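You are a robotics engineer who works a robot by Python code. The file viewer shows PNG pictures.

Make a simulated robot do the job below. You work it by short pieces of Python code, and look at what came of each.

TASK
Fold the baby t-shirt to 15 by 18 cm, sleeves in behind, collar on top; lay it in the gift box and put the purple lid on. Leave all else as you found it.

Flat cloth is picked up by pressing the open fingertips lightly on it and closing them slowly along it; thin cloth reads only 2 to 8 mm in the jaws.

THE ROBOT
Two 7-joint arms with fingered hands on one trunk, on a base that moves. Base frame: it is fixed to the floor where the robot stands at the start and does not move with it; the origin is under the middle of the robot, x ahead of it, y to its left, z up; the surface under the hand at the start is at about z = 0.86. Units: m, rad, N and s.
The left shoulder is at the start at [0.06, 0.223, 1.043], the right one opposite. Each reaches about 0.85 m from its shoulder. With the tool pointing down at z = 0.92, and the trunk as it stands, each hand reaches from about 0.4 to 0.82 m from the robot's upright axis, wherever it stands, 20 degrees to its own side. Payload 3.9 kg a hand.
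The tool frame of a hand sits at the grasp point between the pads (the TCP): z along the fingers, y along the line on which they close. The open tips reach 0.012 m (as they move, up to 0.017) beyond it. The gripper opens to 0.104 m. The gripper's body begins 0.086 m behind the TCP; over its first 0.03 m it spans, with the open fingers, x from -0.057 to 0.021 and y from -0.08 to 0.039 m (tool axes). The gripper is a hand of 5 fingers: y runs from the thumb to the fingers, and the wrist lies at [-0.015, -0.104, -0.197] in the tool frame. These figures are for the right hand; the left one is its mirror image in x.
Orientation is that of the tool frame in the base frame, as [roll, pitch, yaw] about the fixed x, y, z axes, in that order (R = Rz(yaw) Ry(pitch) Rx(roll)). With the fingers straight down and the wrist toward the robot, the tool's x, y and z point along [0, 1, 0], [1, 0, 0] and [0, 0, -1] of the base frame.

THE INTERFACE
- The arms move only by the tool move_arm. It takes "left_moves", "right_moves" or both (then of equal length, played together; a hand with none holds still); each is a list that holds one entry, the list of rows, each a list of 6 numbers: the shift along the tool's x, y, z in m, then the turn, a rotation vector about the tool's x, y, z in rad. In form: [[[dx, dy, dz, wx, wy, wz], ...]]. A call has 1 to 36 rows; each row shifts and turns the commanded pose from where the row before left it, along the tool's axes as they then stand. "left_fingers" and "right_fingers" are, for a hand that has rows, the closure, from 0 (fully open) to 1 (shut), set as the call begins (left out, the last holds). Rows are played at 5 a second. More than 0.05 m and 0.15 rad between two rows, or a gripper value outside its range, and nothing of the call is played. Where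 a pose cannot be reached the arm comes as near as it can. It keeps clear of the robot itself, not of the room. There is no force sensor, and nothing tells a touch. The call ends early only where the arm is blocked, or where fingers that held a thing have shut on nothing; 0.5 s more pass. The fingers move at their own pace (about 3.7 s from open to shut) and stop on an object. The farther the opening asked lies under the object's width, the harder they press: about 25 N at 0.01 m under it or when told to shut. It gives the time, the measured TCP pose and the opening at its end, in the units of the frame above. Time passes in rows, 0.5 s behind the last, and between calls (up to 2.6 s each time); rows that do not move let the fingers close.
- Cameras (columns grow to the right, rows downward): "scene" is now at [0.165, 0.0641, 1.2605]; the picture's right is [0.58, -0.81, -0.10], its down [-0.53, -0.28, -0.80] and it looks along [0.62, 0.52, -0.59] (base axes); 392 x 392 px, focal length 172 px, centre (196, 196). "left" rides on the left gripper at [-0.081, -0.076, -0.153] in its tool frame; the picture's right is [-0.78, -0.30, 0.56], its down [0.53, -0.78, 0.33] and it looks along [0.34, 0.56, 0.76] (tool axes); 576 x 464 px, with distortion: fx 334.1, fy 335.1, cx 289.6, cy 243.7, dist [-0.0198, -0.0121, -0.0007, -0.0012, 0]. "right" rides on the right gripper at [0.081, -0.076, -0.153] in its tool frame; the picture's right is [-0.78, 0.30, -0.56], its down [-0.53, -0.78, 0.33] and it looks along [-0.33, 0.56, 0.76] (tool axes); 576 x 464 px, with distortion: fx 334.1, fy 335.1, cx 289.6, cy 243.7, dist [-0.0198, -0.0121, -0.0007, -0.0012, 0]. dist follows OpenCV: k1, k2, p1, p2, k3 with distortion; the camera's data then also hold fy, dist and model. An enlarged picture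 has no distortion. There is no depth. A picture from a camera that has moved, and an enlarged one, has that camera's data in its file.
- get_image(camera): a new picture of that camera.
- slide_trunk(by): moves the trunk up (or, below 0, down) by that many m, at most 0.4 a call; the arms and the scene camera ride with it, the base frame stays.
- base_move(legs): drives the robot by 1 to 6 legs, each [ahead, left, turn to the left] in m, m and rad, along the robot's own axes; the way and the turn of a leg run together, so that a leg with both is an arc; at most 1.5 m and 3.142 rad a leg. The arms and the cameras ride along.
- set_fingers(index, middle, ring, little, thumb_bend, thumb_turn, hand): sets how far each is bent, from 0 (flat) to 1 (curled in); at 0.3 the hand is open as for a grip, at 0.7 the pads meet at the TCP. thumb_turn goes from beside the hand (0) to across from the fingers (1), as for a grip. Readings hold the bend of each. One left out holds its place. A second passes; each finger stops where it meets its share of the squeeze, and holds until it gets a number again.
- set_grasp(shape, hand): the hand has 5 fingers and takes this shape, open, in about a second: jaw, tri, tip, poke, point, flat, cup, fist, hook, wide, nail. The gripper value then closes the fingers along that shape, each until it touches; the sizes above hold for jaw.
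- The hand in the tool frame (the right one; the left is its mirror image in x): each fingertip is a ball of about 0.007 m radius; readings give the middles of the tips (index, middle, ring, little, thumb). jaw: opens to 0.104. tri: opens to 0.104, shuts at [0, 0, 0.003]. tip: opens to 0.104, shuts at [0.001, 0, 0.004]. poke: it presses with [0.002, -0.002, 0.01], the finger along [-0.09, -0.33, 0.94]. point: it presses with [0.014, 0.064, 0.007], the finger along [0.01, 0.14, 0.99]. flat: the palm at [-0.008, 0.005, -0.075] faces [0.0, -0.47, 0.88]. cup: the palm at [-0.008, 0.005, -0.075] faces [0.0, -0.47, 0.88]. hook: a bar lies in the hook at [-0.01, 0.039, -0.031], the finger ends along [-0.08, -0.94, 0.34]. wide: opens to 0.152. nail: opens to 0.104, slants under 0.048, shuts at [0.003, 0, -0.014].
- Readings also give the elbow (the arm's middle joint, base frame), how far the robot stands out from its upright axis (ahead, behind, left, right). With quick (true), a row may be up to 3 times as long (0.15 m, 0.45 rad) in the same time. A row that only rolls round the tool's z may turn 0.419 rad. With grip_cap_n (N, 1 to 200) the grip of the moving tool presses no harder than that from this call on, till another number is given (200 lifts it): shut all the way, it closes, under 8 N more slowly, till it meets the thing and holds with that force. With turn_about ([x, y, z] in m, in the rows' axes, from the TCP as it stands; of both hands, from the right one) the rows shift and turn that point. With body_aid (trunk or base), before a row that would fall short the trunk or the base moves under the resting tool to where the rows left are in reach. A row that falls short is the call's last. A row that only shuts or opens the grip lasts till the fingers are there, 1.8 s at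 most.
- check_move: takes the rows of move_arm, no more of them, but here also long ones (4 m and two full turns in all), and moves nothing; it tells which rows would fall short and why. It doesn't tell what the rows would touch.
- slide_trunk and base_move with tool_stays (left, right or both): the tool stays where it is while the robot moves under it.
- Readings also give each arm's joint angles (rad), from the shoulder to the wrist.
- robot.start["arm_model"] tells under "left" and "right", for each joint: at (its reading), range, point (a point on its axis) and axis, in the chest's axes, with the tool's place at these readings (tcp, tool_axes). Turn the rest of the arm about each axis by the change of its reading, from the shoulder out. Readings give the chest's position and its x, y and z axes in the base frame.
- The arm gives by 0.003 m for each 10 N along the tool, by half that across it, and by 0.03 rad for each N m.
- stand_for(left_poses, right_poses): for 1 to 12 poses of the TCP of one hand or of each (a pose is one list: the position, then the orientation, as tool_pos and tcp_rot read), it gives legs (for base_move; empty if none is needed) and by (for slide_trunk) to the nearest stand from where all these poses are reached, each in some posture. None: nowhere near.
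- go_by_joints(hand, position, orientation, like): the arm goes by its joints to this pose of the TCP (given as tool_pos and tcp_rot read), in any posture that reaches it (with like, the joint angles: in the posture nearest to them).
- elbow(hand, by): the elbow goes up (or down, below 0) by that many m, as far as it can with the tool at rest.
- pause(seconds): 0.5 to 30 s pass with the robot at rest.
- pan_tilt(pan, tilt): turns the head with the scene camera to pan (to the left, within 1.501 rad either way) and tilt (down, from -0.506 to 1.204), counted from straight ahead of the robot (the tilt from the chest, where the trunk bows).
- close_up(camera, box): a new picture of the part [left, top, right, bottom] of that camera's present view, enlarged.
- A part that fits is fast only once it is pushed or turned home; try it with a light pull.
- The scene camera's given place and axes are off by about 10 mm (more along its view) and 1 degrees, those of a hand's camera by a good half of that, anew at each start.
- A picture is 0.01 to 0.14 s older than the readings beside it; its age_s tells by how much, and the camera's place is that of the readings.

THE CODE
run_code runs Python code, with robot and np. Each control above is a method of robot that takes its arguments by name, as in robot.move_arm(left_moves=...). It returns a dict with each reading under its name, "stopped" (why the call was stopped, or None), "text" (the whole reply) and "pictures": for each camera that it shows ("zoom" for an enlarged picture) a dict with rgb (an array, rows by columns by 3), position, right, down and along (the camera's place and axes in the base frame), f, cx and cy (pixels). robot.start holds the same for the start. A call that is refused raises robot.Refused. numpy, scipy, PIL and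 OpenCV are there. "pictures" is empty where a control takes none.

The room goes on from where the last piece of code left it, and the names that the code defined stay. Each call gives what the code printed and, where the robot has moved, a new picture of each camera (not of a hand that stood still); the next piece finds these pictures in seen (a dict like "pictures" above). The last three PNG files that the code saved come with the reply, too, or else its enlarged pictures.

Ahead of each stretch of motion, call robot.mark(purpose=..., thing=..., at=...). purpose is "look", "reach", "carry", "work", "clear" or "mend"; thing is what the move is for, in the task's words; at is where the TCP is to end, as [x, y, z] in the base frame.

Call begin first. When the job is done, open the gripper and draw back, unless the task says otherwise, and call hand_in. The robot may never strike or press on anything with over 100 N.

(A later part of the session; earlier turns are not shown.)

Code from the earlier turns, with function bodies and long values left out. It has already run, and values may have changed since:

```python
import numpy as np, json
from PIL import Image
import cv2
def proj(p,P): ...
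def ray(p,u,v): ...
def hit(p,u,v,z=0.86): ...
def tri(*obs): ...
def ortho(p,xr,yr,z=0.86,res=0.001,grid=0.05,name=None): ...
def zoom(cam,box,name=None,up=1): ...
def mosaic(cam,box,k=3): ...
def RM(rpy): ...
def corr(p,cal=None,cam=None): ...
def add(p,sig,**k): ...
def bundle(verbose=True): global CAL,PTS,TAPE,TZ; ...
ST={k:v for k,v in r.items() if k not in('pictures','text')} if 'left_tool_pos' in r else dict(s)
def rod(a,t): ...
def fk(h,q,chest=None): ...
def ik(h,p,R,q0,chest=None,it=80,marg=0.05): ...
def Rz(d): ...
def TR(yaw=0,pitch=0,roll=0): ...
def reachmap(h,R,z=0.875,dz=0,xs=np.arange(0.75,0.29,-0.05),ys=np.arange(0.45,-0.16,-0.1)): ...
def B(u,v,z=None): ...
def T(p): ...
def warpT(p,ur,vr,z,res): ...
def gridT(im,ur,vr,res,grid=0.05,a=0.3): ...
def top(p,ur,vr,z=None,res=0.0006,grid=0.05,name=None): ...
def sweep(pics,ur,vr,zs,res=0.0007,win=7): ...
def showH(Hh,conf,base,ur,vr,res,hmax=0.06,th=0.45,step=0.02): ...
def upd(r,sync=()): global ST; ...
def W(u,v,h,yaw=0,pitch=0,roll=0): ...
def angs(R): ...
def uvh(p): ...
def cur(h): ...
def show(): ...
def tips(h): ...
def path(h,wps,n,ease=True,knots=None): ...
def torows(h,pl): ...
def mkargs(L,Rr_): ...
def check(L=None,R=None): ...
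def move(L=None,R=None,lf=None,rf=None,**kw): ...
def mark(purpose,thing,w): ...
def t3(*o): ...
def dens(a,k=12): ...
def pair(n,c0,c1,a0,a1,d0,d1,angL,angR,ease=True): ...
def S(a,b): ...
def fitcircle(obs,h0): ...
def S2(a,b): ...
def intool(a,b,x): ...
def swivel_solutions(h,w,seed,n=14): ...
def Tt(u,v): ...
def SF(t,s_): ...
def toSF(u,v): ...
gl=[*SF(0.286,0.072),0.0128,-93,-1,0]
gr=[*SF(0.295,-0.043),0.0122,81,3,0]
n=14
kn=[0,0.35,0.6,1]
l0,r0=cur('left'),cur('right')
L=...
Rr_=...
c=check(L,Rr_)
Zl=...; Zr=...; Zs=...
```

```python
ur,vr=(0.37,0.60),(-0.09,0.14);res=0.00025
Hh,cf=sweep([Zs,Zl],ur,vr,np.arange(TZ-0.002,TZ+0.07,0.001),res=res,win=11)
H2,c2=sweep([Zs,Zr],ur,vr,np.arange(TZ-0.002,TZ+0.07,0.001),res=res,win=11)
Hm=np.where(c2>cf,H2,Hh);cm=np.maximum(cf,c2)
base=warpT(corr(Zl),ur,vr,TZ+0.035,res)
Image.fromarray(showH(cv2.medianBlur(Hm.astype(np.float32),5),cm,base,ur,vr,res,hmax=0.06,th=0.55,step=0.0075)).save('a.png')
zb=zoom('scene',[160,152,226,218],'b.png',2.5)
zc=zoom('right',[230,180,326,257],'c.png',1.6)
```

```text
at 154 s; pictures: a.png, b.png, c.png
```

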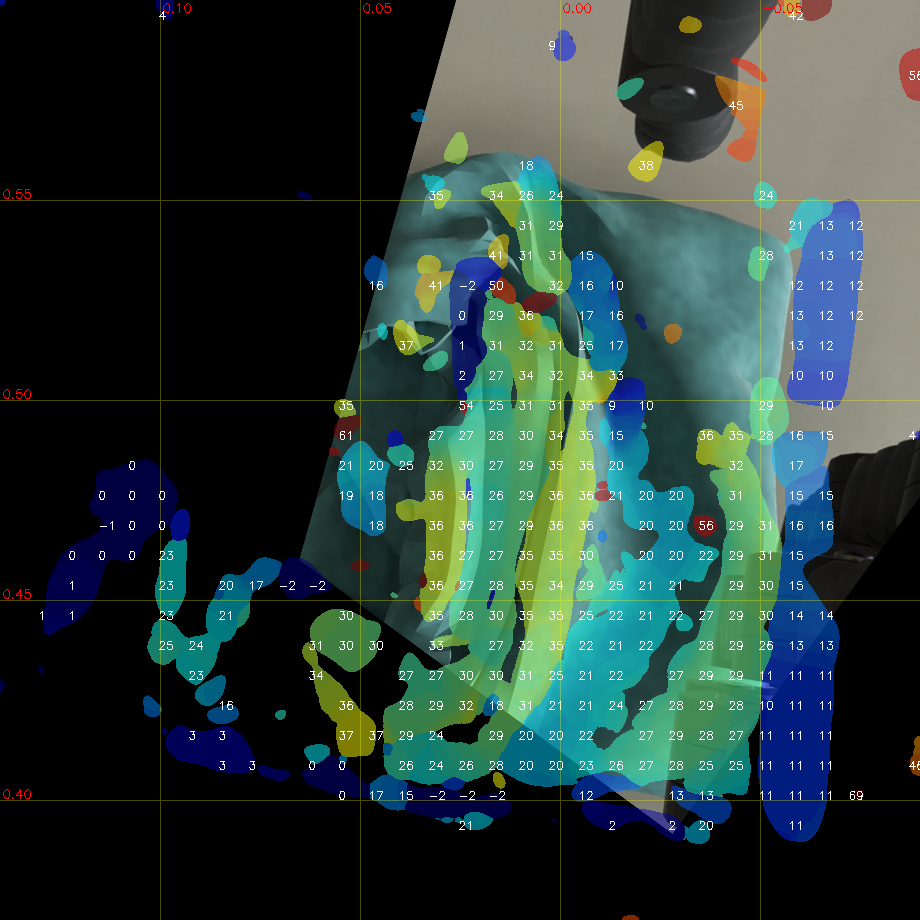

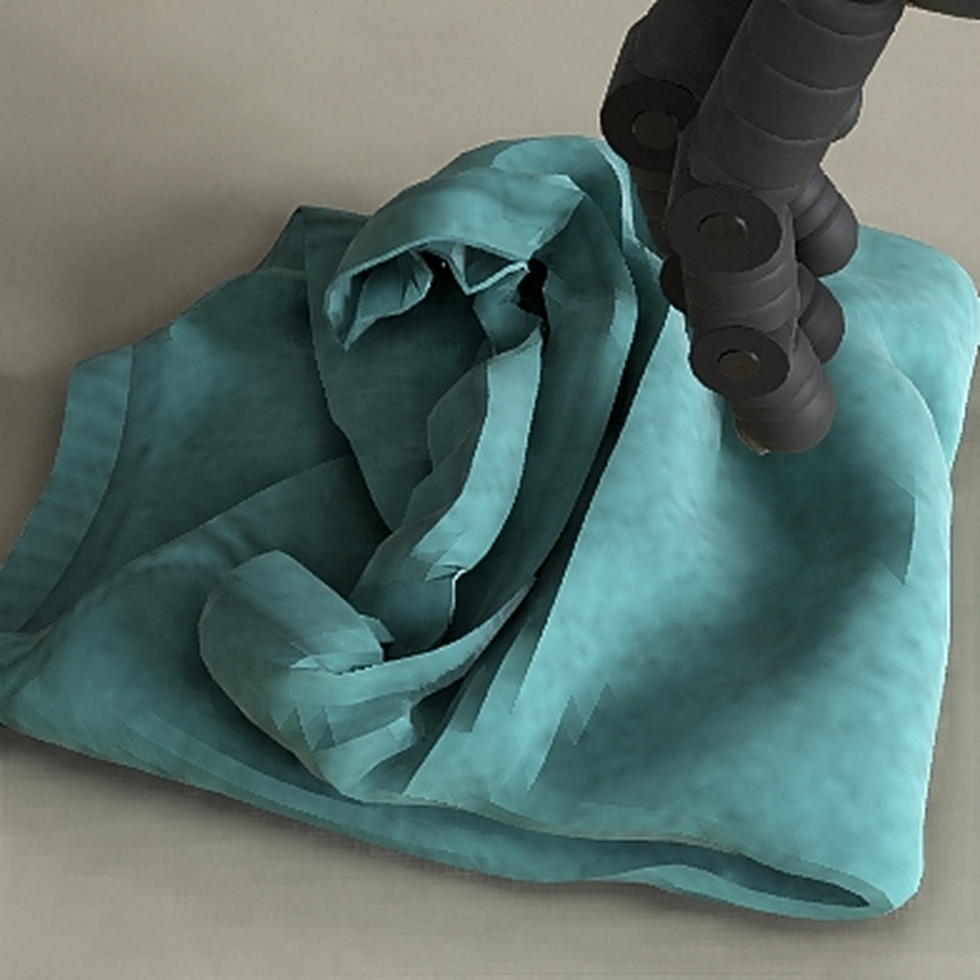

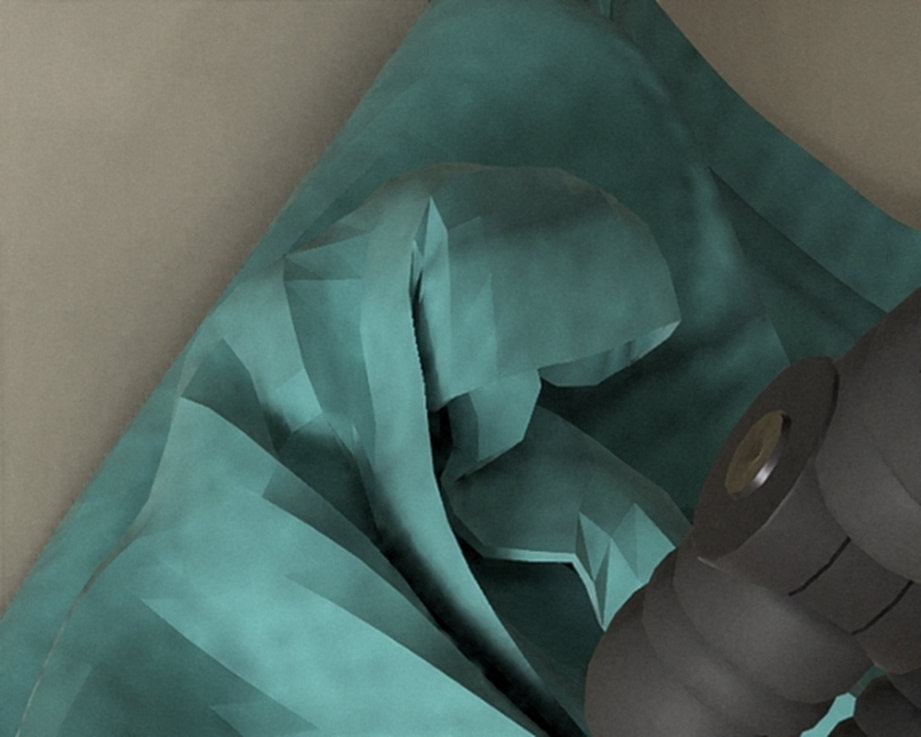

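```python
def stroke_pose(h,pin_uv,yaw,op,hpin,hstroke):
    """TCP pose with the pinning tip at pin_uv; right hand pins with the thumb, left with the fingers"""
    half=0.0078+op/2
    pit=np.degrees(np.arcsin((hstroke-hpin)/(2*half)))*(1 if h=='right' else -1)
    loc=np.array([0,-half,0.003]) if h=='right' else np.array([0,half,0.004])
    off=TR(yaw,pit,0)@loc
    return [pin_uv[0]-off[0],pin_uv[1]-off[1],hpin+0.007-off[2],yaw,pit,0]
pinR,pinL=(0.436,-0.047),(0.529,-0.052)
gr=stroke_pose('right',pinR,86,0.02,0.005,0.017);gl=stroke_pose('left',pinL,-94,0.02,0.006,0.017)
print(np.round(gl,4),np.round(gr,4))
n=10
L=path('left',[gl],n);Rr_=path('right',[gr],n)
ops=np.minimum(0.02+0.0281*0.2*(np.arange(1,16)+0.6),0.104)
L2=np.array([stroke_pose('left',pinL,-94,o,0.006,0.018) for o in ops]);R2=np.array([stroke_pose('right',pinR,86,o,0.005,0.017) for o in ops])
c=check(np.vstack([L,L2]),np.vstack([Rr_,R2]))
```

```text
[ 5.30100e-01 -3.63000e-02  2.23000e-02 -9.40000e+01 -1.79983e+01
  0.00000e+00] [ 4.3710e-01 -3.1300e-02  2.0800e-02  8.6000e+01  1.9699e+01  0.0000e+00]
every row is in reach
left fingertips at the last pose, as now bent (base frame): [[0.518, 0.084, 0.878], [0.535, 0.086, 0.878], [0.552, 0.088, 0.882], [0.567, 0.087, 0.894], [0.515, 0.151, 0.886]]
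right fingertips at the last pose, as now bent (base frame): [[0.418, 0.135, 0.883], [0.434, 0.139, 0.883], [0.45, 0.141, 0.887], [0.466, 0.144, 0.899], [0.433, 0.07, 0.877]]
at 154 s; pictures: scene
```

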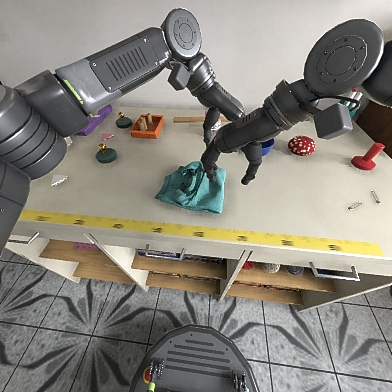

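```python
mark('work','baby t-shirt (smooth the hem flat)',R2[-1])
r=move(L,Rr_,lf=0.81,rf=0.81)
print(tips('left').round(4),tips('right').round(4))
r=move(L2,R2,lf=0.0,rf=0.0)
print(tips('left').round(4),tips('right').round(4))
zb=zoom('right',[130,120,430,464],'b.png',1.4);za=zoom('left',[220,200,576,464],'a.png',1.4)
zc=zoom('scene',[150,145,240,235],'c.png',2.3)
```

```text
left uvh [ 0.5292 -0.0378  0.0235] ang [-93.9 -18.2   0. ] err [-0.9 -1.4  1.2] w 0.019 jaw q [1.909, 0.124, -1.663, 0.979, 1.979, -1.37, -0.812] elbow [0.329 0.213 0.233]
right uvh [ 0.4372 -0.0326  0.0218] ang [85.9 19.9  0.2] err [ 0.1 -1.3  1. ] w 0.02 jaw q [1.754, 0.7, -1.604, 1.745, 2.183, -0.695, -0.754] elbow [ 0.27  -0.45   0.183]
stopped None clock 156.2 chest [-0.031 -0.032  0.188]
[[ 0.5216 -0.0512  0.0148]
 [ 0.5392 -0.0539  0.0144]
 [ 0.5566 -0.0569  0.0173]
 [ 0.5703 -0.0632  0.0291]
 [ 0.531  -0.0199  0.0264]] [[ 0.4322 -0.0161  0.0239]
 [ 0.4493 -0.0158  0.0238]
 [ 0.4649 -0.0171  0.0278]
 [ 0.4811 -0.0211  0.0401]
 [ 0.4362 -0.0485  0.0127]]
left uvh [0.5325 0.0065 0.023 ] ang [-94.   -5.8   0.1] err [-0.6 -0.5  0.1] w 0.1017 jaw q [1.829, 0.346, -1.546, 1.115, 2.037, -1.3, -0.913] elbow [0.32  0.285 0.208]
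right uvh [0.4403 0.012  0.021 ] ang [85.8  6.  -0.1] err [ 0.2 -0.1  0.1] w 0.1019 jaw q [1.936, 0.461, -1.742, 1.641, 2.059, -0.778, -0.494] elbow [ 0.304 -0.381  0.235]
stopped None clock 159.6 chest [-0.03  -0.031  0.188]
[[ 0.523  -0.0505  0.0145]
 [ 0.5392 -0.0522  0.0131]
 [ 0.5559 -0.0536  0.0168]
 [ 0.571  -0.0551  0.0366]
 [ 0.5364  0.0671  0.0269]] [[ 0.4383  0.0698  0.024 ]
 [ 0.4554  0.0702  0.0234]
 [ 0.4717  0.0691  0.0277]
 [ 0.4867  0.0602  0.0451]
 [ 0.4343 -0.0475  0.0126]]
at 160 s; pictures: scene, right, left, b.png, a.png, c.png
```

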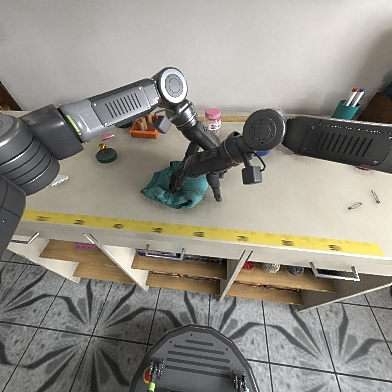

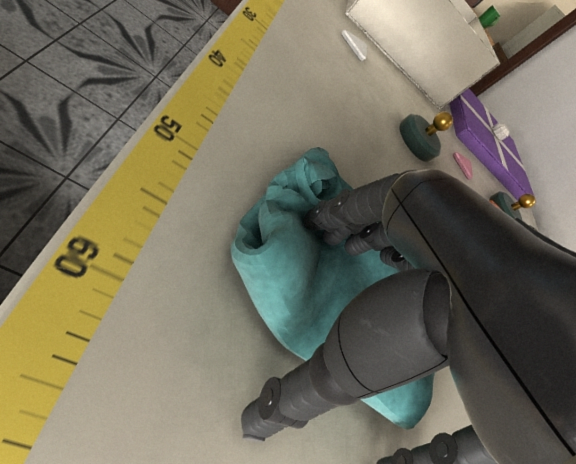

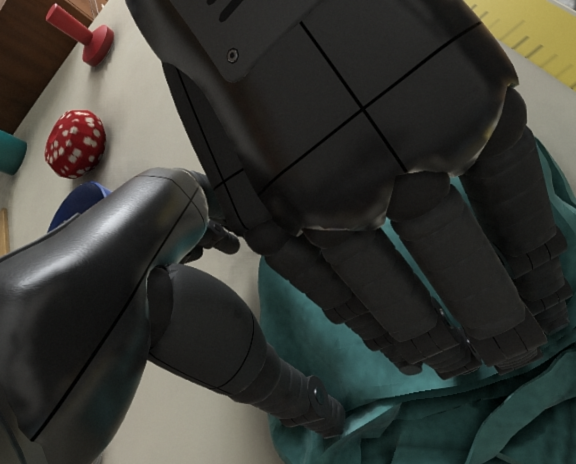

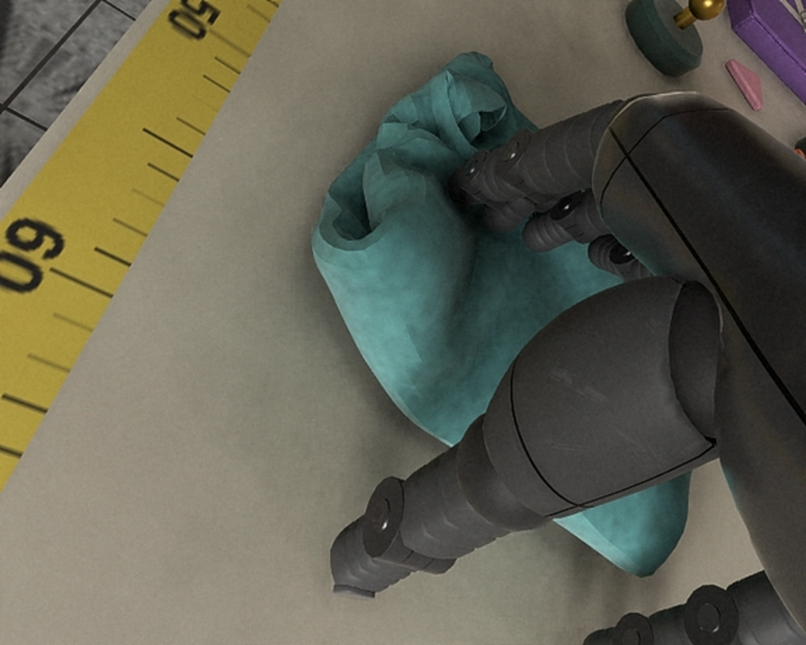

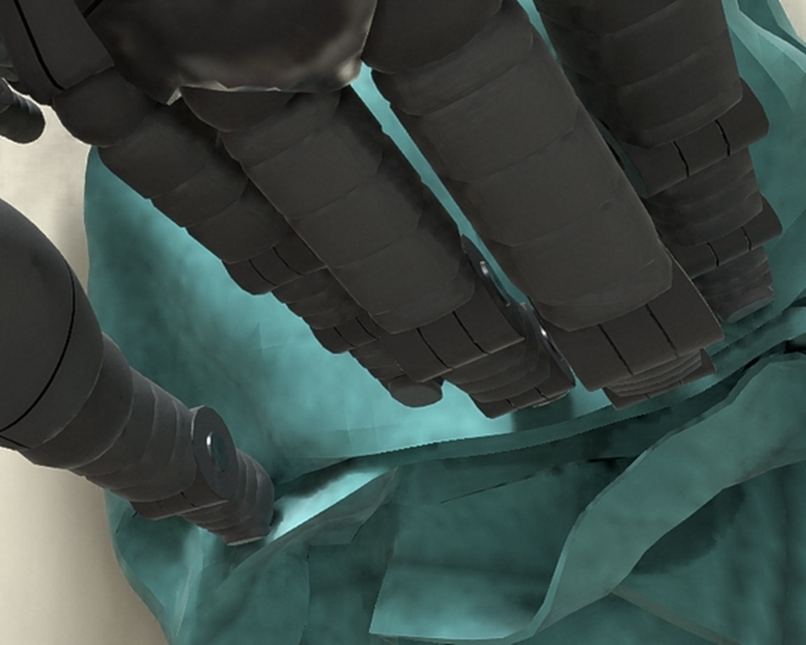

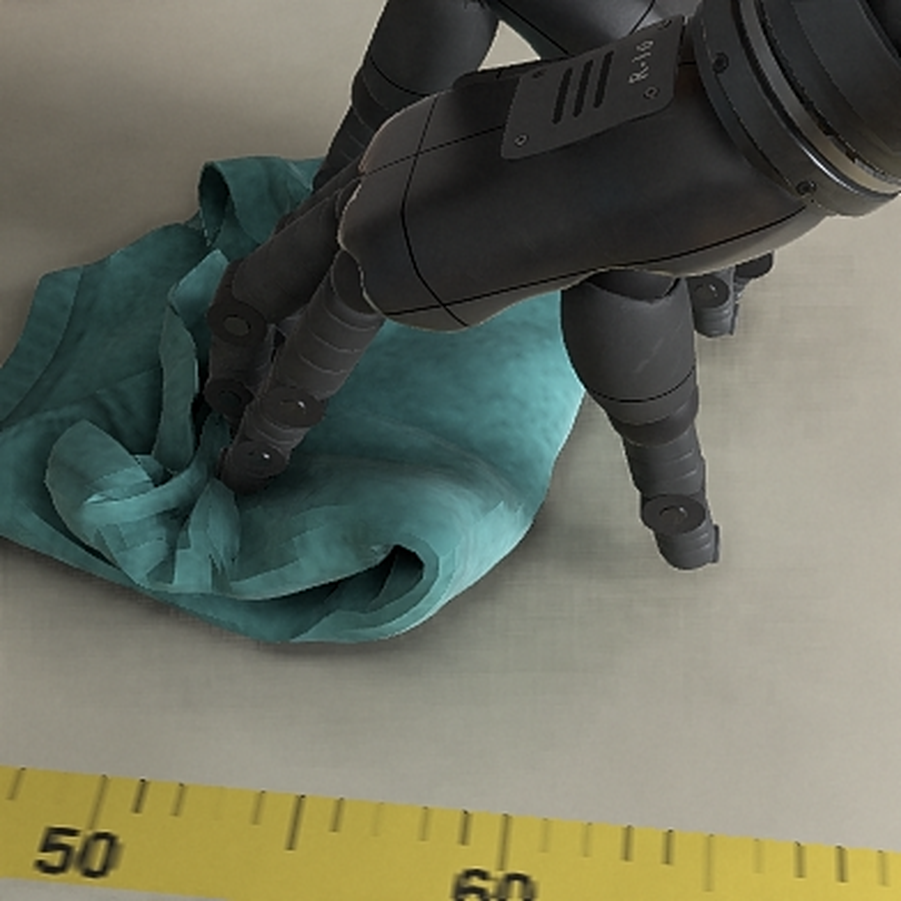

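```python
n=10
L=path('left',[[0.533,0.003,0.06,-94,-4,0],[0.535,-0.02,0.11,-90,0,0]],n);Rr_=path('right',[[0.44,0.008,0.06,86,4,0],[0.42,-0.035,0.11,85,0,0]],n)
mark('mend','baby t-shirt (it slid under the stroke)',Rr_[-1])
r=move(L,Rr_,lf=0.5,rf=0.5)
Zs=mosaic('scene',[130,140,250,235],6);top(Zs,(0.36,0.62),(-0.08,0.2),res=0.0003,name='c.png',z=TZ+0.01)
Zr=mosaic('right',[150,120,450,400],3);Image.fromarray(Zr['rgb']).save('b.png')
Zl=mosaic('left',[260,230,576,464],3);Image.fromarray(Zl['rgb']).save('a.png')
```

```text
left uvh [ 0.534  -0.0212  0.1102] ang [-90.   -0.1   0.1] err [-1.  -1.2  0.2] w 0.0513 jaw q [1.946, 0.309, -1.497, 1.052, 2.133, -1.325, -0.819] elbow [0.317 0.273 0.246]
right uvh [ 0.4203 -0.0348  0.1105] ang [85.2  0.  -0. ] err [0.3 0.2 0.5] w 0.0516 jaw q [2.145, 0.538, -1.705, 1.679, 2.169, -1.007, -0.433] elbow [ 0.276 -0.404  0.292]
stopped None clock 163.3 chest [-0.03  -0.031  0.188]
at 163 s; pictures: scene, right, left, c.png, b.png, a.png
```

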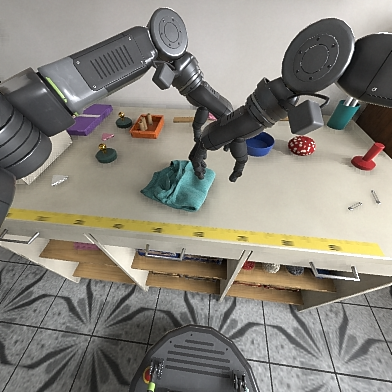

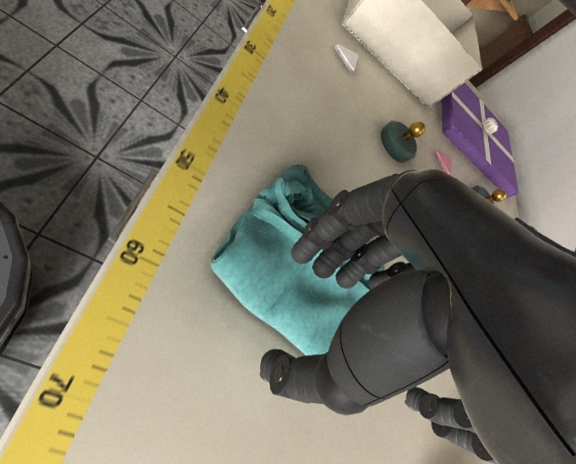

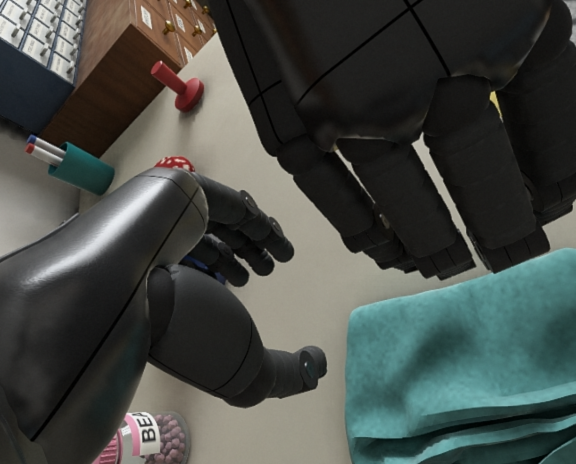

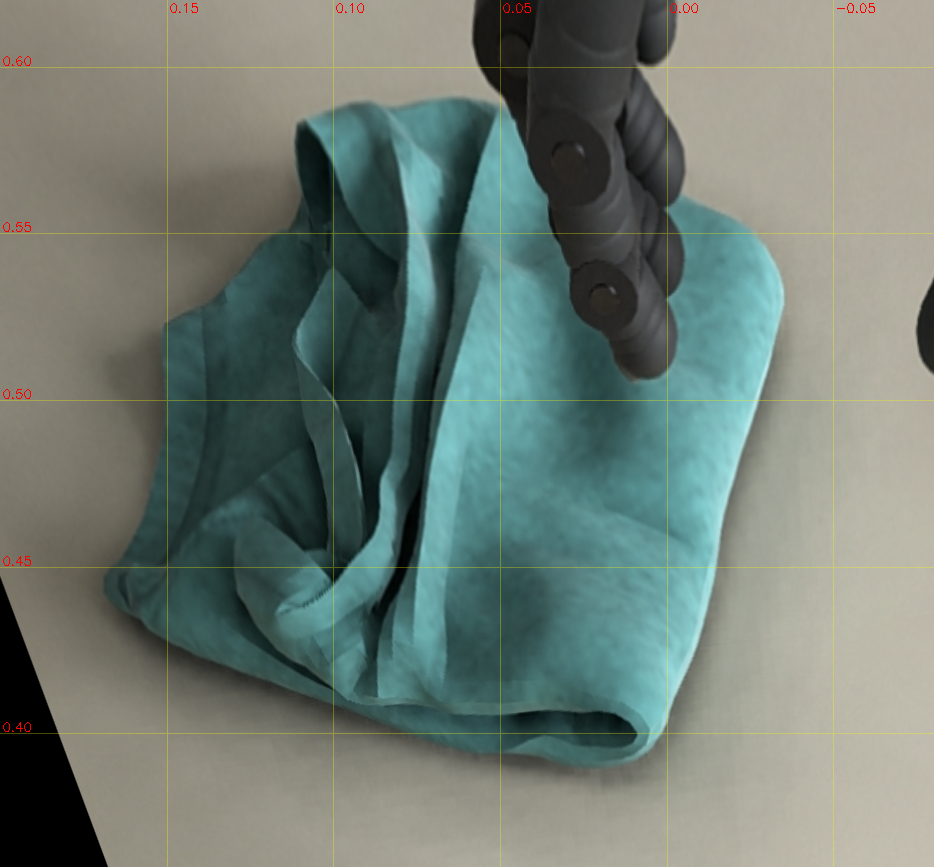

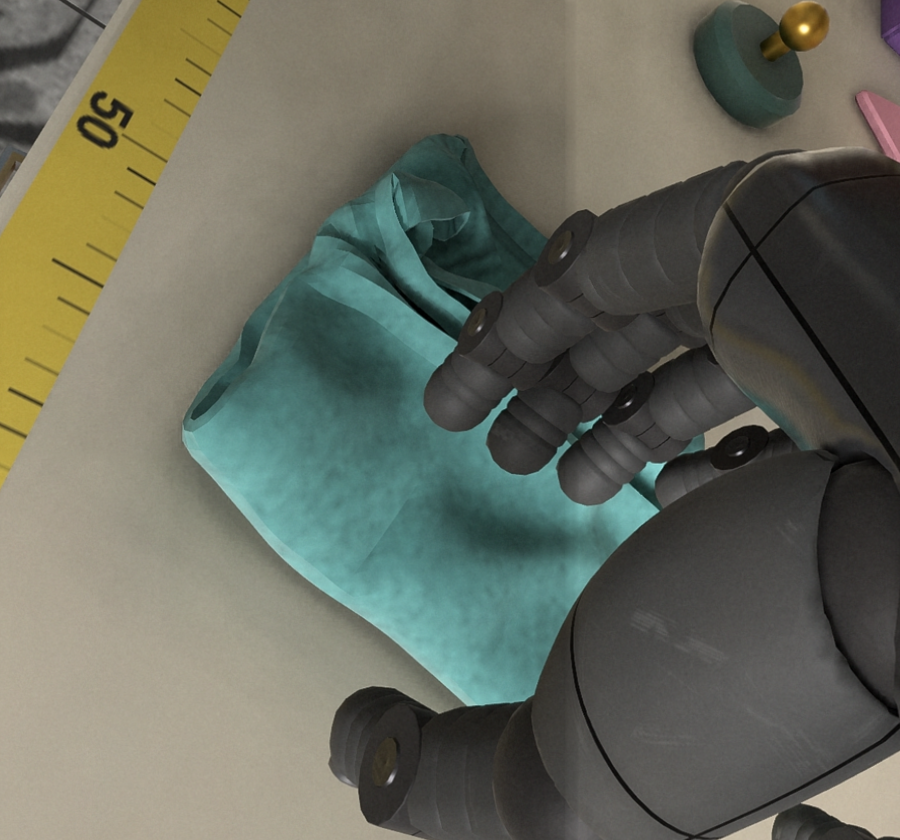

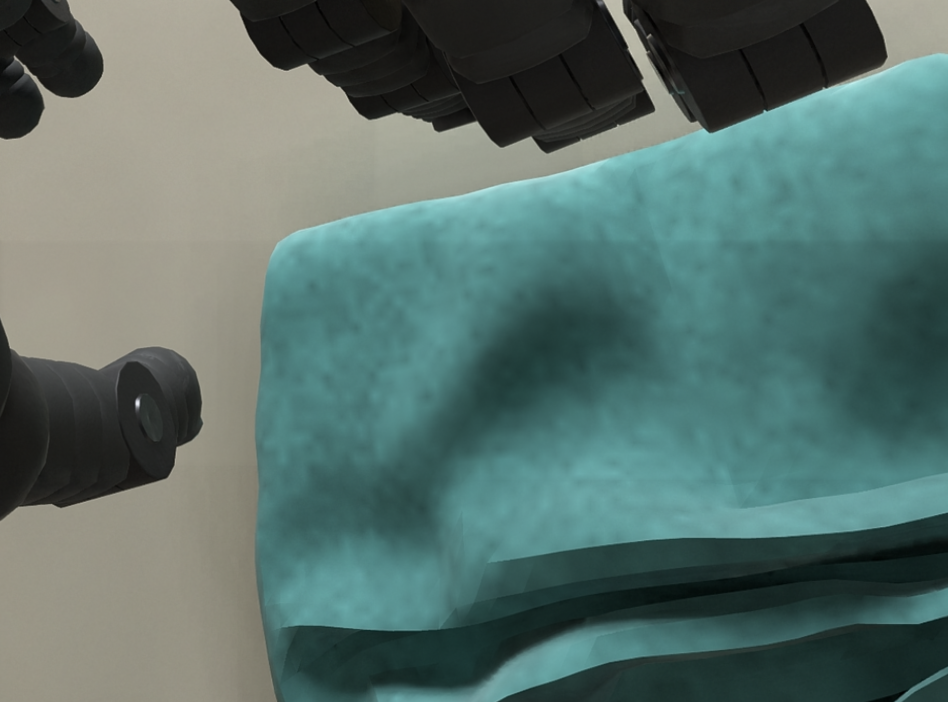

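```python
gl=[0.5195,-0.0225,0.0158,-101,-10,0];gr=[0.422,0.0015,0.0145,76,10,0]
n=10;kn=[0,0.55,1]
L=path('left',[[gl[0],gl[1],0.055,-100,-8,0],gl],n,knots=kn);Rr_=path('right',[[gr[0],gr[1],0.055,77,8,0],gr],n,knots=kn)
c=check(L,Rr_)
if 'every row is in reach' in c['text']:
    mark('reach','baby t-shirt (folded edge)',gl)
    r=move(L,Rr_,lf=0.78,rf=0.78)
    print(tips('left').round(4),tips('right').round(4))
    za=zoom('left',[200,200,440,420],'a.png',1.3);zb=zoom('right',[170,180,400,420],'b.png',1.3)
    zc=zoom('scene',[150,145,240,235],'c.png',2.2)
```

```text
every row is in reach
left fingertips at the last pose, as now bent (base frame): [[0.507, 0.053, 0.869], [0.524, 0.053, 0.869], [0.541, 0.053, 0.873], [0.556, 0.048, 0.884], [0.512, 0.119, 0.881]]
right fingertips at the last pose, as now bent (base frame): [[0.408, 0.123, 0.879], [0.425, 0.122, 0.879], [0.441, 0.121, 0.883], [0.456, 0.12, 0.895], [0.411, 0.056, 0.868]]
left uvh [ 0.5188 -0.0231  0.0163] ang [-1.012e+02 -9.900e+00 -1.000e-01] err [-0.7 -0.6  0.5] w 0.0212 jaw q [1.85, 0.246, -1.585, 1.082, 2.035, -1.346, -0.96] elbow [0.327 0.253 0.213]
right uvh [0.4218 0.002  0.0149] ang [76.1 10.1  0. ] err [-0.2  0.5  0.4] w 0.0209 jaw q [2.019, 0.552, -1.871, 1.85, 1.866, -0.545, -0.154] elbow [ 0.286 -0.409  0.252]
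stopped None clock 166.6 chest [-0.03  -0.031  0.187]
[[ 0.5095 -0.0383  0.0092]
 [ 0.5262 -0.0434  0.0089]
 [ 0.5422 -0.047   0.0126]
 [ 0.5563 -0.0539  0.0246]
 [ 0.5221 -0.0044  0.0161]] [[ 0.4202  0.0218  0.0139]
 [ 0.4368  0.018   0.0144]
 [ 0.4523  0.0135  0.0185]
 [ 0.4672  0.0096  0.0295]
 [ 0.4188 -0.0163  0.0083]]
at 167 s; pictures: scene, right, left, a.png, b.png, c.png
```

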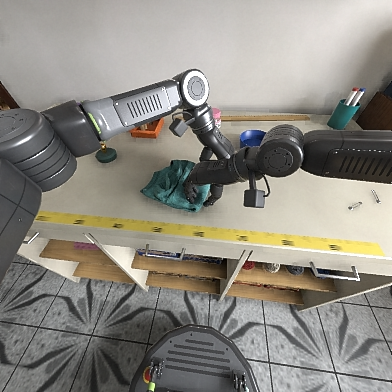

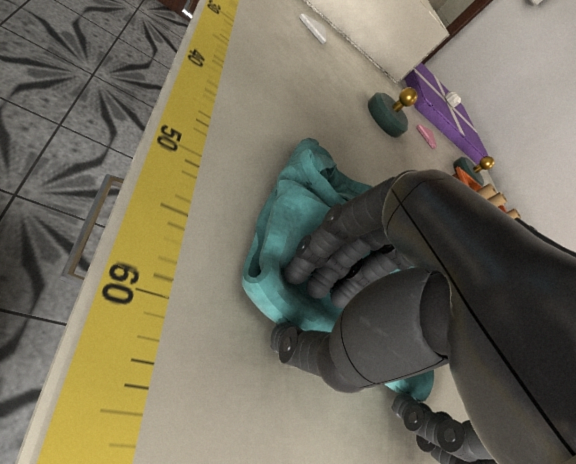

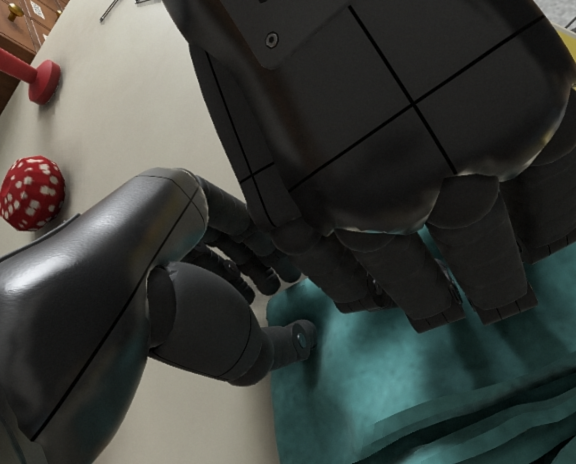

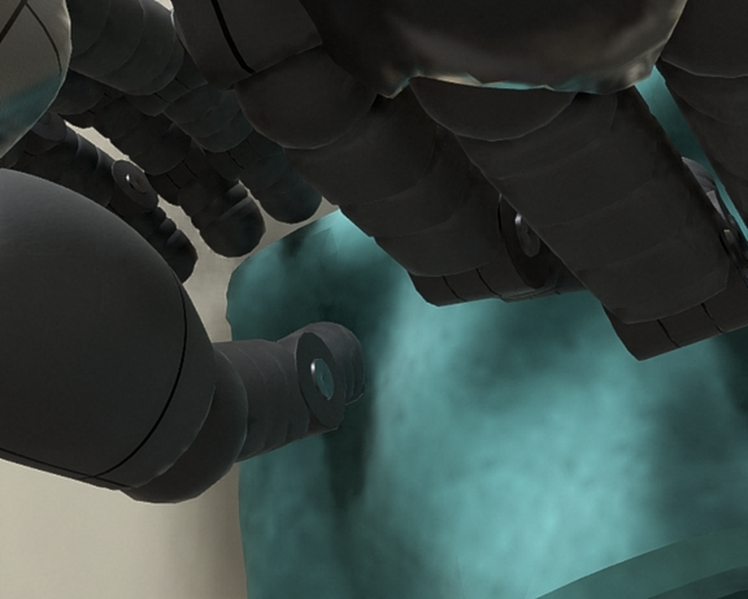

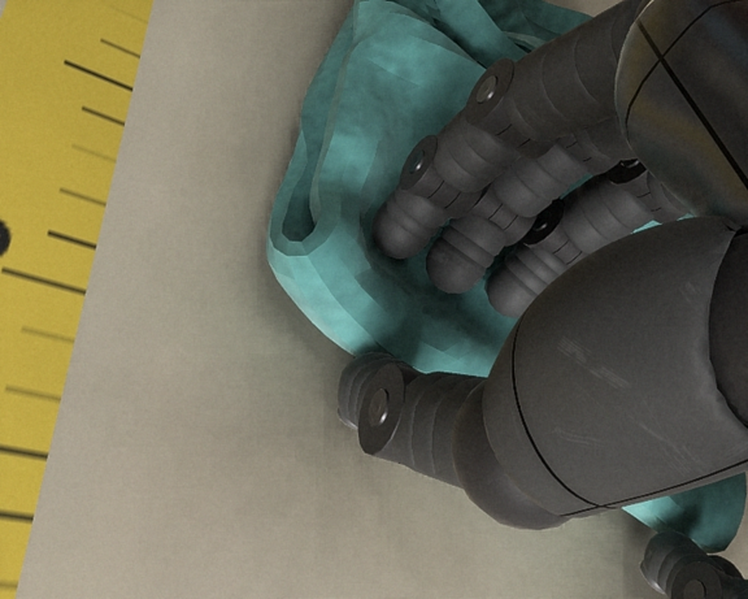

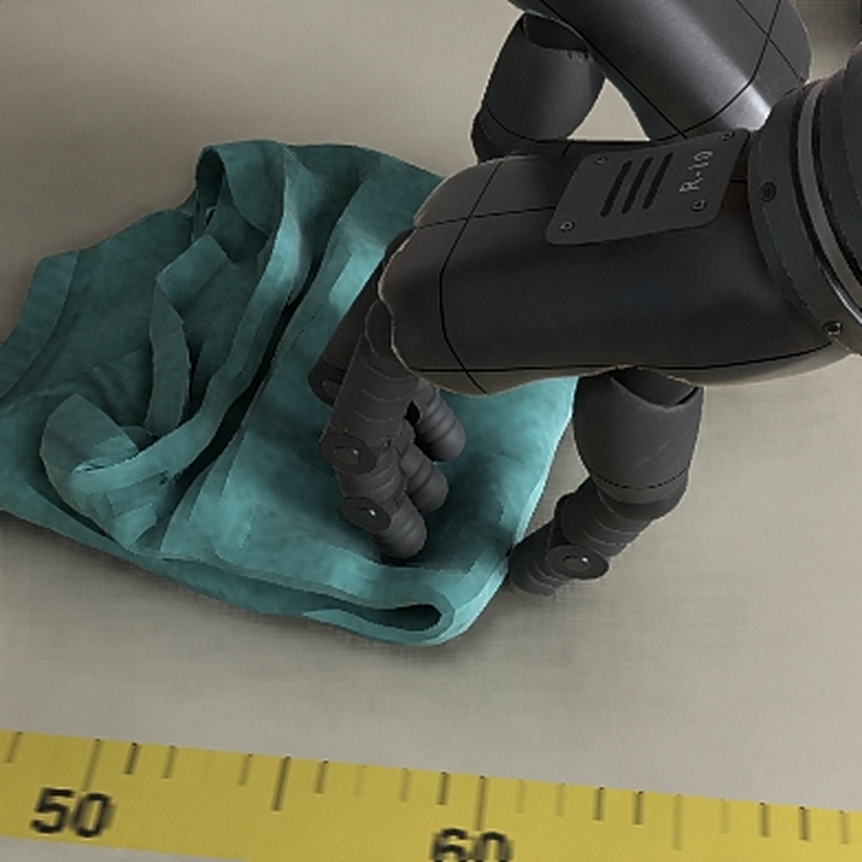

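```python
gl=[0.520,-0.0205,0.0135,-101,-4,0];gr=[0.4225,0.0035,0.013,76,5,0]
L=path('left',[gl,gl],6,knots=[0,0.35,1],ease=False);Rr_=path('right',[gr,gr],6,knots=[0,0.35,1],ease=False)
r=move(L,Rr_,lf=1,rf=1)
for h in('left','right'):print(ST[h+'_fingertips'])
L=path('left',[[0.522,-0.012,0.055,-101,-4,0]],6);Rr_=path('right',[[0.4245,0.012,0.055,76,5,0]],6)
mark('work','baby t-shirt (turn the packet collar up)',L[-1])
r=move(L,Rr_)
for h in('left','right'):print(ST[h+'_fingertips'])
za=zoom('left',[200,200,440,420],'a.png',1.3);zb=zoom('right',[170,180,460,464],'b.png',1.3)
zc=zoom('scene',[140,140,235,235],'c.png',2.2)
```

```text
left uvh [ 0.5195 -0.0211  0.0155] ang [-1.012e+02 -4.100e+00 -1.000e-01] err [-0.5 -0.6  2. ] w 0.0 jaw q [1.806, 0.29, -1.534, 1.091, 2.072, -1.319, -1.009] elbow [0.325 0.267 0.2  ]
right uvh [0.4239 0.0047 0.0162] ang [76.   5.3 -0.2] err [1.4 1.2 3.2] w 0.0 jaw q [2.049, 0.494, -1.873, 1.803, 1.883, -0.627, -0.134] elbow [ 0.292 -0.392  0.263]
stopped None clock 168.4 chest [-0.031 -0.031  0.187]
[[-0.0042, 0.004, 0.0041], [0.0105, 0.0028, 0.0042], [0.0284, 0.0001, 0.0006], [0.043, 0.0018, -0.012], [0.0011, -0.0111, 0.0026]]
[[0.0048, 0.0084, 0.0055], [-0.0104, 0.0079, 0.0051], [-0.0264, 0.0004, 0.0001], [-0.0431, 0.0011, -0.0119], [0.0001, -0.0068, 0.0045]]
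left uvh [ 0.5212 -0.0119  0.0555] ang [-1.012e+02 -4.100e+00 -1.000e-01] err [-0.8  0.1  0.5] w 0.0 jaw q [1.869, 0.297, -1.517, 1.066, 2.108, -1.386, -1.002] elbow [0.323 0.269 0.221]
right uvh [0.4242 0.0126 0.055 ] ang [76.1  5.   0. ] err [-0.3  0.6  0. ] w 0.0 jaw q [2.105, 0.475, -1.826, 1.772, 1.958, -0.698, -0.14] elbow [ 0.289 -0.386  0.282]
stopped None clock 170.0 chest [-0.03  -0.031  0.188]
[[-0.0061, 0.0052, 0.0054], [0.0125, 0.0028, 0.0054], [0.0284, 0.0001, 0.0006], [0.043, 0.0018, -0.012], [0.0003, -0.0093, 0.0032]]
[[0.0048, 0.0084, 0.0055], [-0.0096, 0.0096, 0.0052], [-0.0264, 0.0004, 0.0001], [-0.0431, 0.0011, -0.0119], [0.0004, -0.0073, 0.0039]]
at 171 s; pictures: scene, right, left, a.png, b.png, c.png
```

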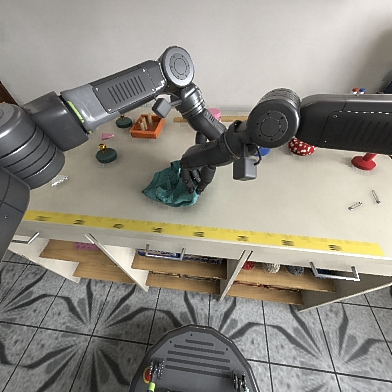

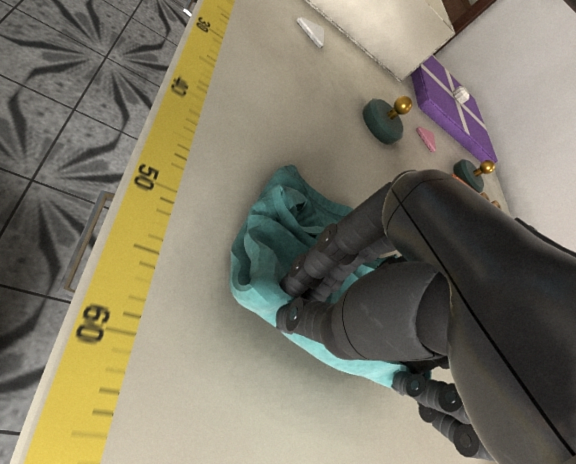

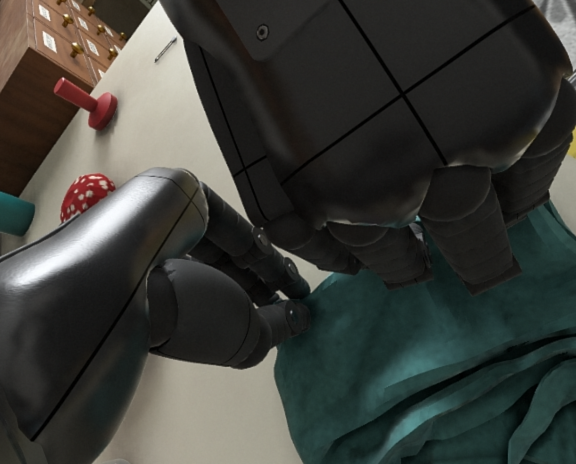

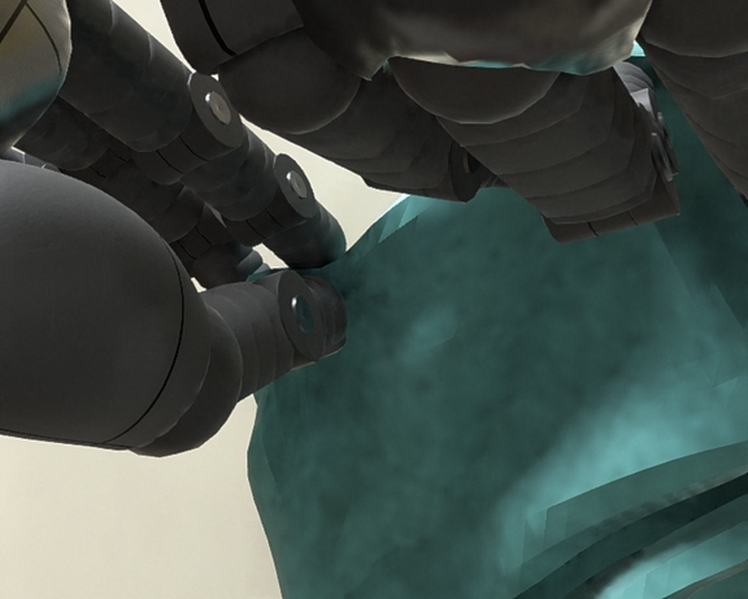

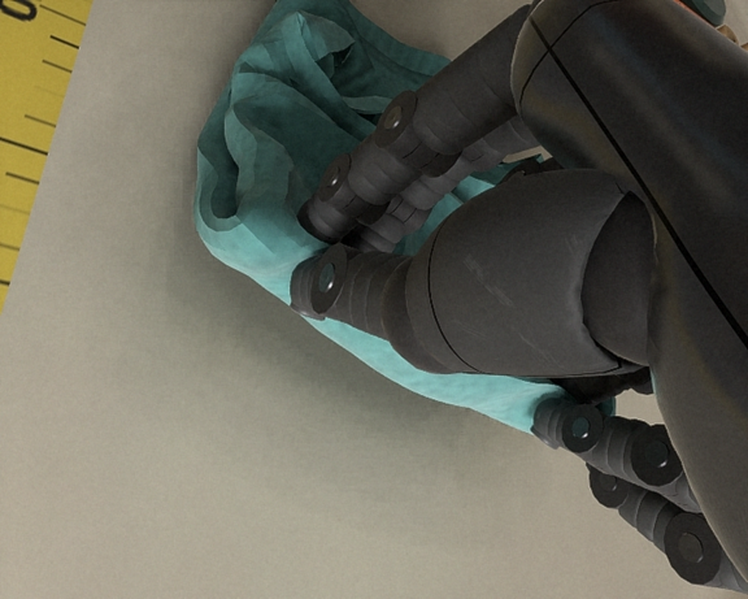

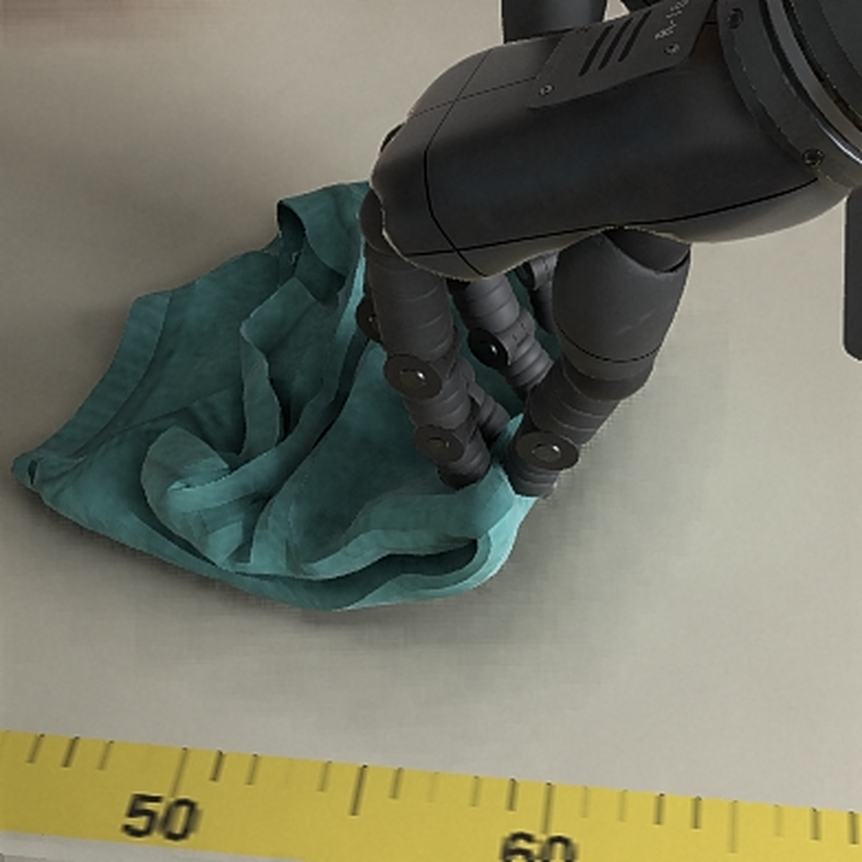

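```python
show()
print(cur('left'),cur('right'))
print(seen.keys())
```

```text
left uvh [ 0.5212 -0.0119  0.0555] ang [-1.012e+02 -4.100e+00 -1.000e-01] err [-0.8  0.1  0.5] w 0.0 jaw q [1.869, 0.297, -1.517, 1.066, 2.108, -1.386, -1.002] elbow [0.323 0.269 0.221]
right uvh [0.4242 0.0126 0.055 ] ang [76.1  5.   0. ] err [-0.3  0.6  0. ] w 0.0 jaw q [2.105, 0.475, -1.826, 1.772, 1.958, -0.698, -0.14] elbow [ 0.289 -0.386  0.282]
stopped None clock 170.0 chest [-0.03  -0.031  0.188]
[ 5.22e-01 -1.20e-02  5.50e-02 -1.01e+02 -4.00e+00  0.00e+00] [4.24500000e-01 1.20000000e-02 5.50000000e-02 7.60000000e+01
 5.00000000e+00 6.36110936e-15]
dict_keys(['scene', 'right', 'left'])
at 171 s; pictures: none, as the robot has not moved
```

```python
ps=mosaic('scene',[120,120,392,392],3)
Image.fromarray(ps['rgb']).save('s.png')
pl=robot.get_image(camera='left')['pictures']['left'];pr=robot.get_image(camera='right')['pictures']['right']
Image.fromarray(np.hstack([pl['rgb'],pr['rgb']])).save('lr.png')
pf=mosaic('scene',[0,0,392,392],2)
Image.fromarray(pf['rgb']).save('f.png')
```

```text
at 171 s; pictures: s.png, lr.png, f.png
```

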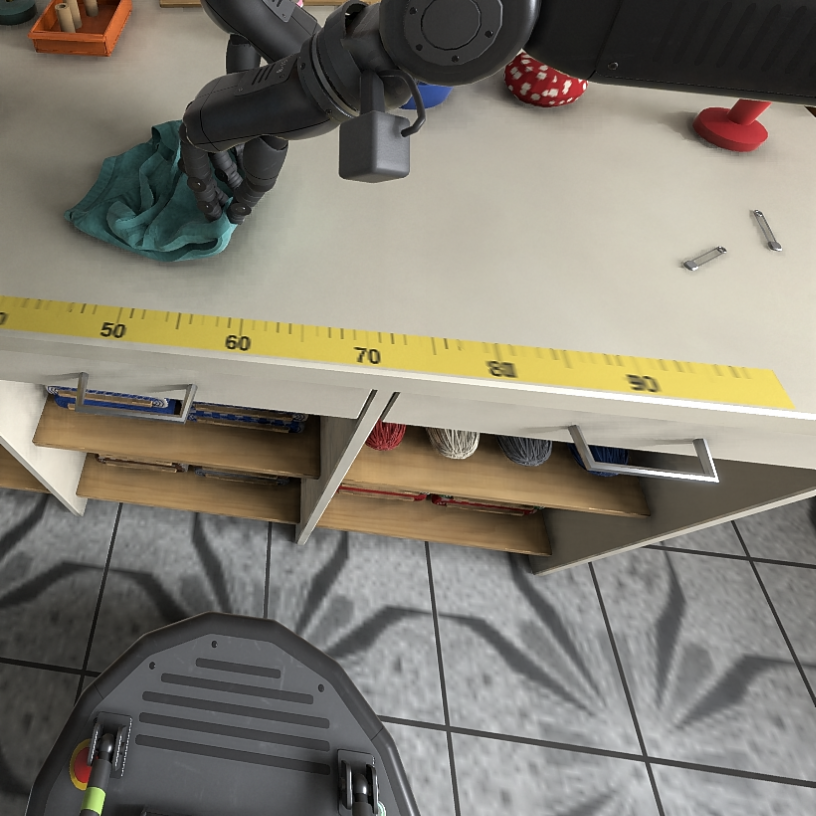

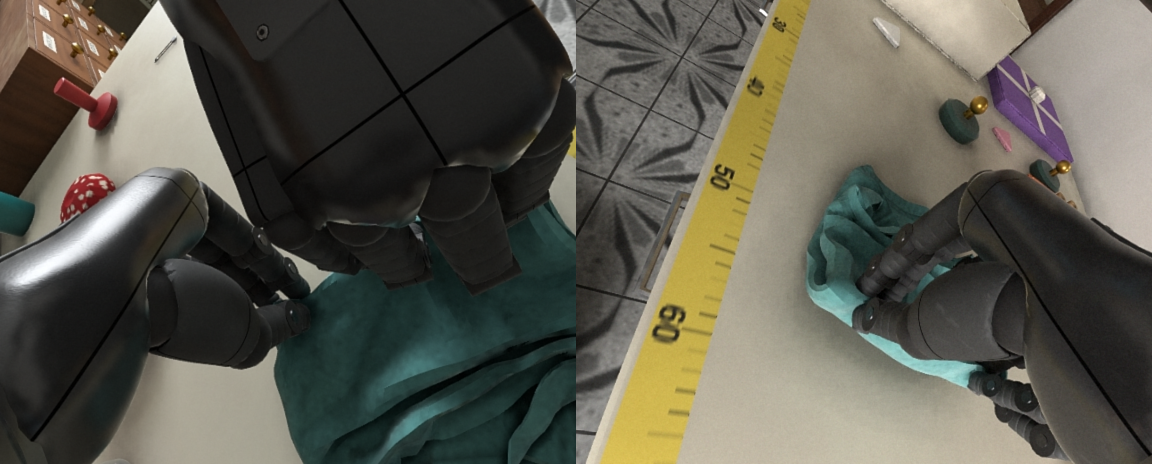

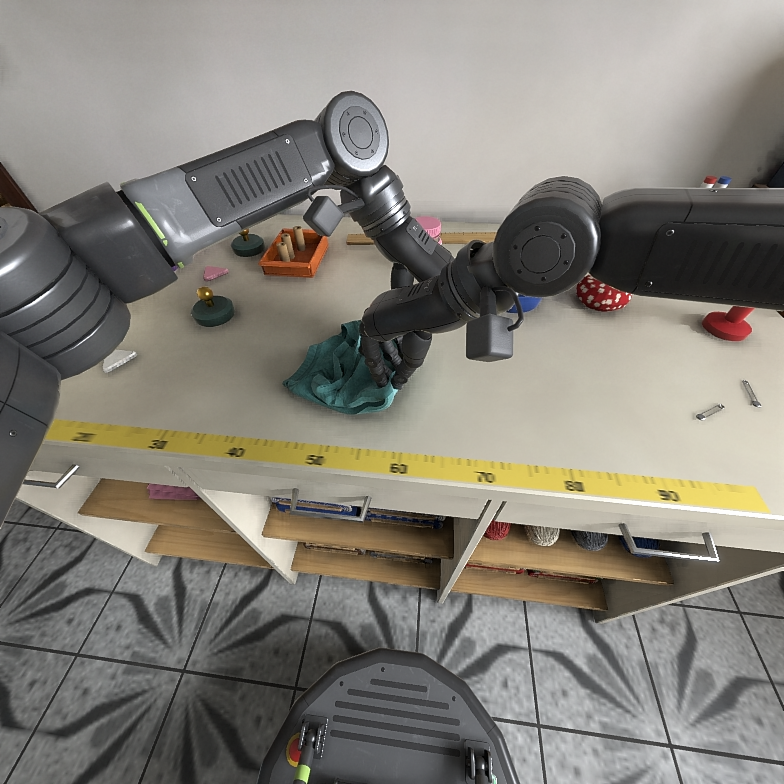

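```python
l0,r0=cur('left'),cur('right');c0=(l0[:3]+r0[:3])/2;d=l0[:2]-r0[:2];a0=np.degrees(np.arctan2(d[1],d[0]));d0=np.linalg.norm(d)
print(c0,a0,d0)
L,R=pair(10,c0,[0.48,0.03,0.215],a0,0,d0,0.101,[-90,-6,0],[90,6,0])
c=check(L,R)
for h in('left','right'):print(h,[ (j['range']) for j in robot.start['arm_model'][h]['joints']] if 'joints' in robot.start['arm_model'][h] else robot.start['arm_model'][h].keys())
```

```text
[ 4.73250000e-01 -3.46944695e-18  5.50000000e-02] -13.828650972280148 0.1004104078270774
every row is in reach
left fingertips at the last pose, as now bent (base frame): [[0.507, 0.133, 1.072], [0.525, 0.138, 1.073], [0.54, 0.144, 1.078], [0.555, 0.144, 1.09], [0.51, 0.147, 1.076]]
right fingertips at the last pose, as now bent (base frame): [[0.408, 0.126, 1.073], [0.422, 0.13, 1.073], [0.441, 0.124, 1.077], [0.456, 0.127, 1.089], [0.416, 0.112, 1.073]]
left dict_keys(['at', 'range', 'point', 'axis', 'slides', 'tcp', 'tool_axes'])
right dict_keys(['at', 'range', 'point', 'axis', 'slides', 'tcp', 'tool_axes'])
at 171 s; pictures: scene
```

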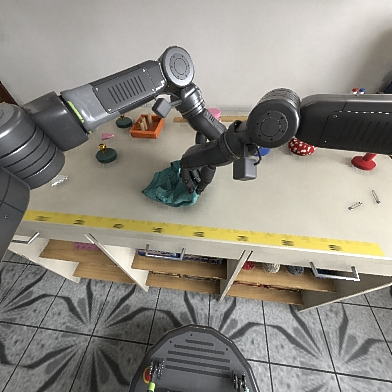

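```python
L,R=pair(11,c0,[0.48,0.05,0.205],a0,0,d0,0.101,[-90,-6,0],[90,6,0])
mark('work','baby t-shirt',L[-1])
r=move(L,R)
ps=mosaic('scene',[90,90,290,250],4)
Image.fromarray(ps['rgb']).save('s.png')
```

```text
left uvh [0.5299 0.0492 0.2056] ang [-90.2  -5.8  -0.2] err [-0.6 -0.8  0.6] w 0.0 jaw q [2.122, 0.316, -1.477, 0.874, 2.161, -1.621, -0.869] elbow [0.301 0.275 0.299]
right uvh [0.4298 0.051  0.2052] ang [90.   5.9 -0.2] err [0.3 1.  0.2] w 0.0 jaw q [2.176, 0.291, -1.531, 1.358, 2.276, -1.131, -0.487] elbow [ 0.296 -0.328  0.315]
stopped None clock 173.7 chest [-0.03  -0.03   0.187]
at 175 s; pictures: scene, right, left, s.png
```

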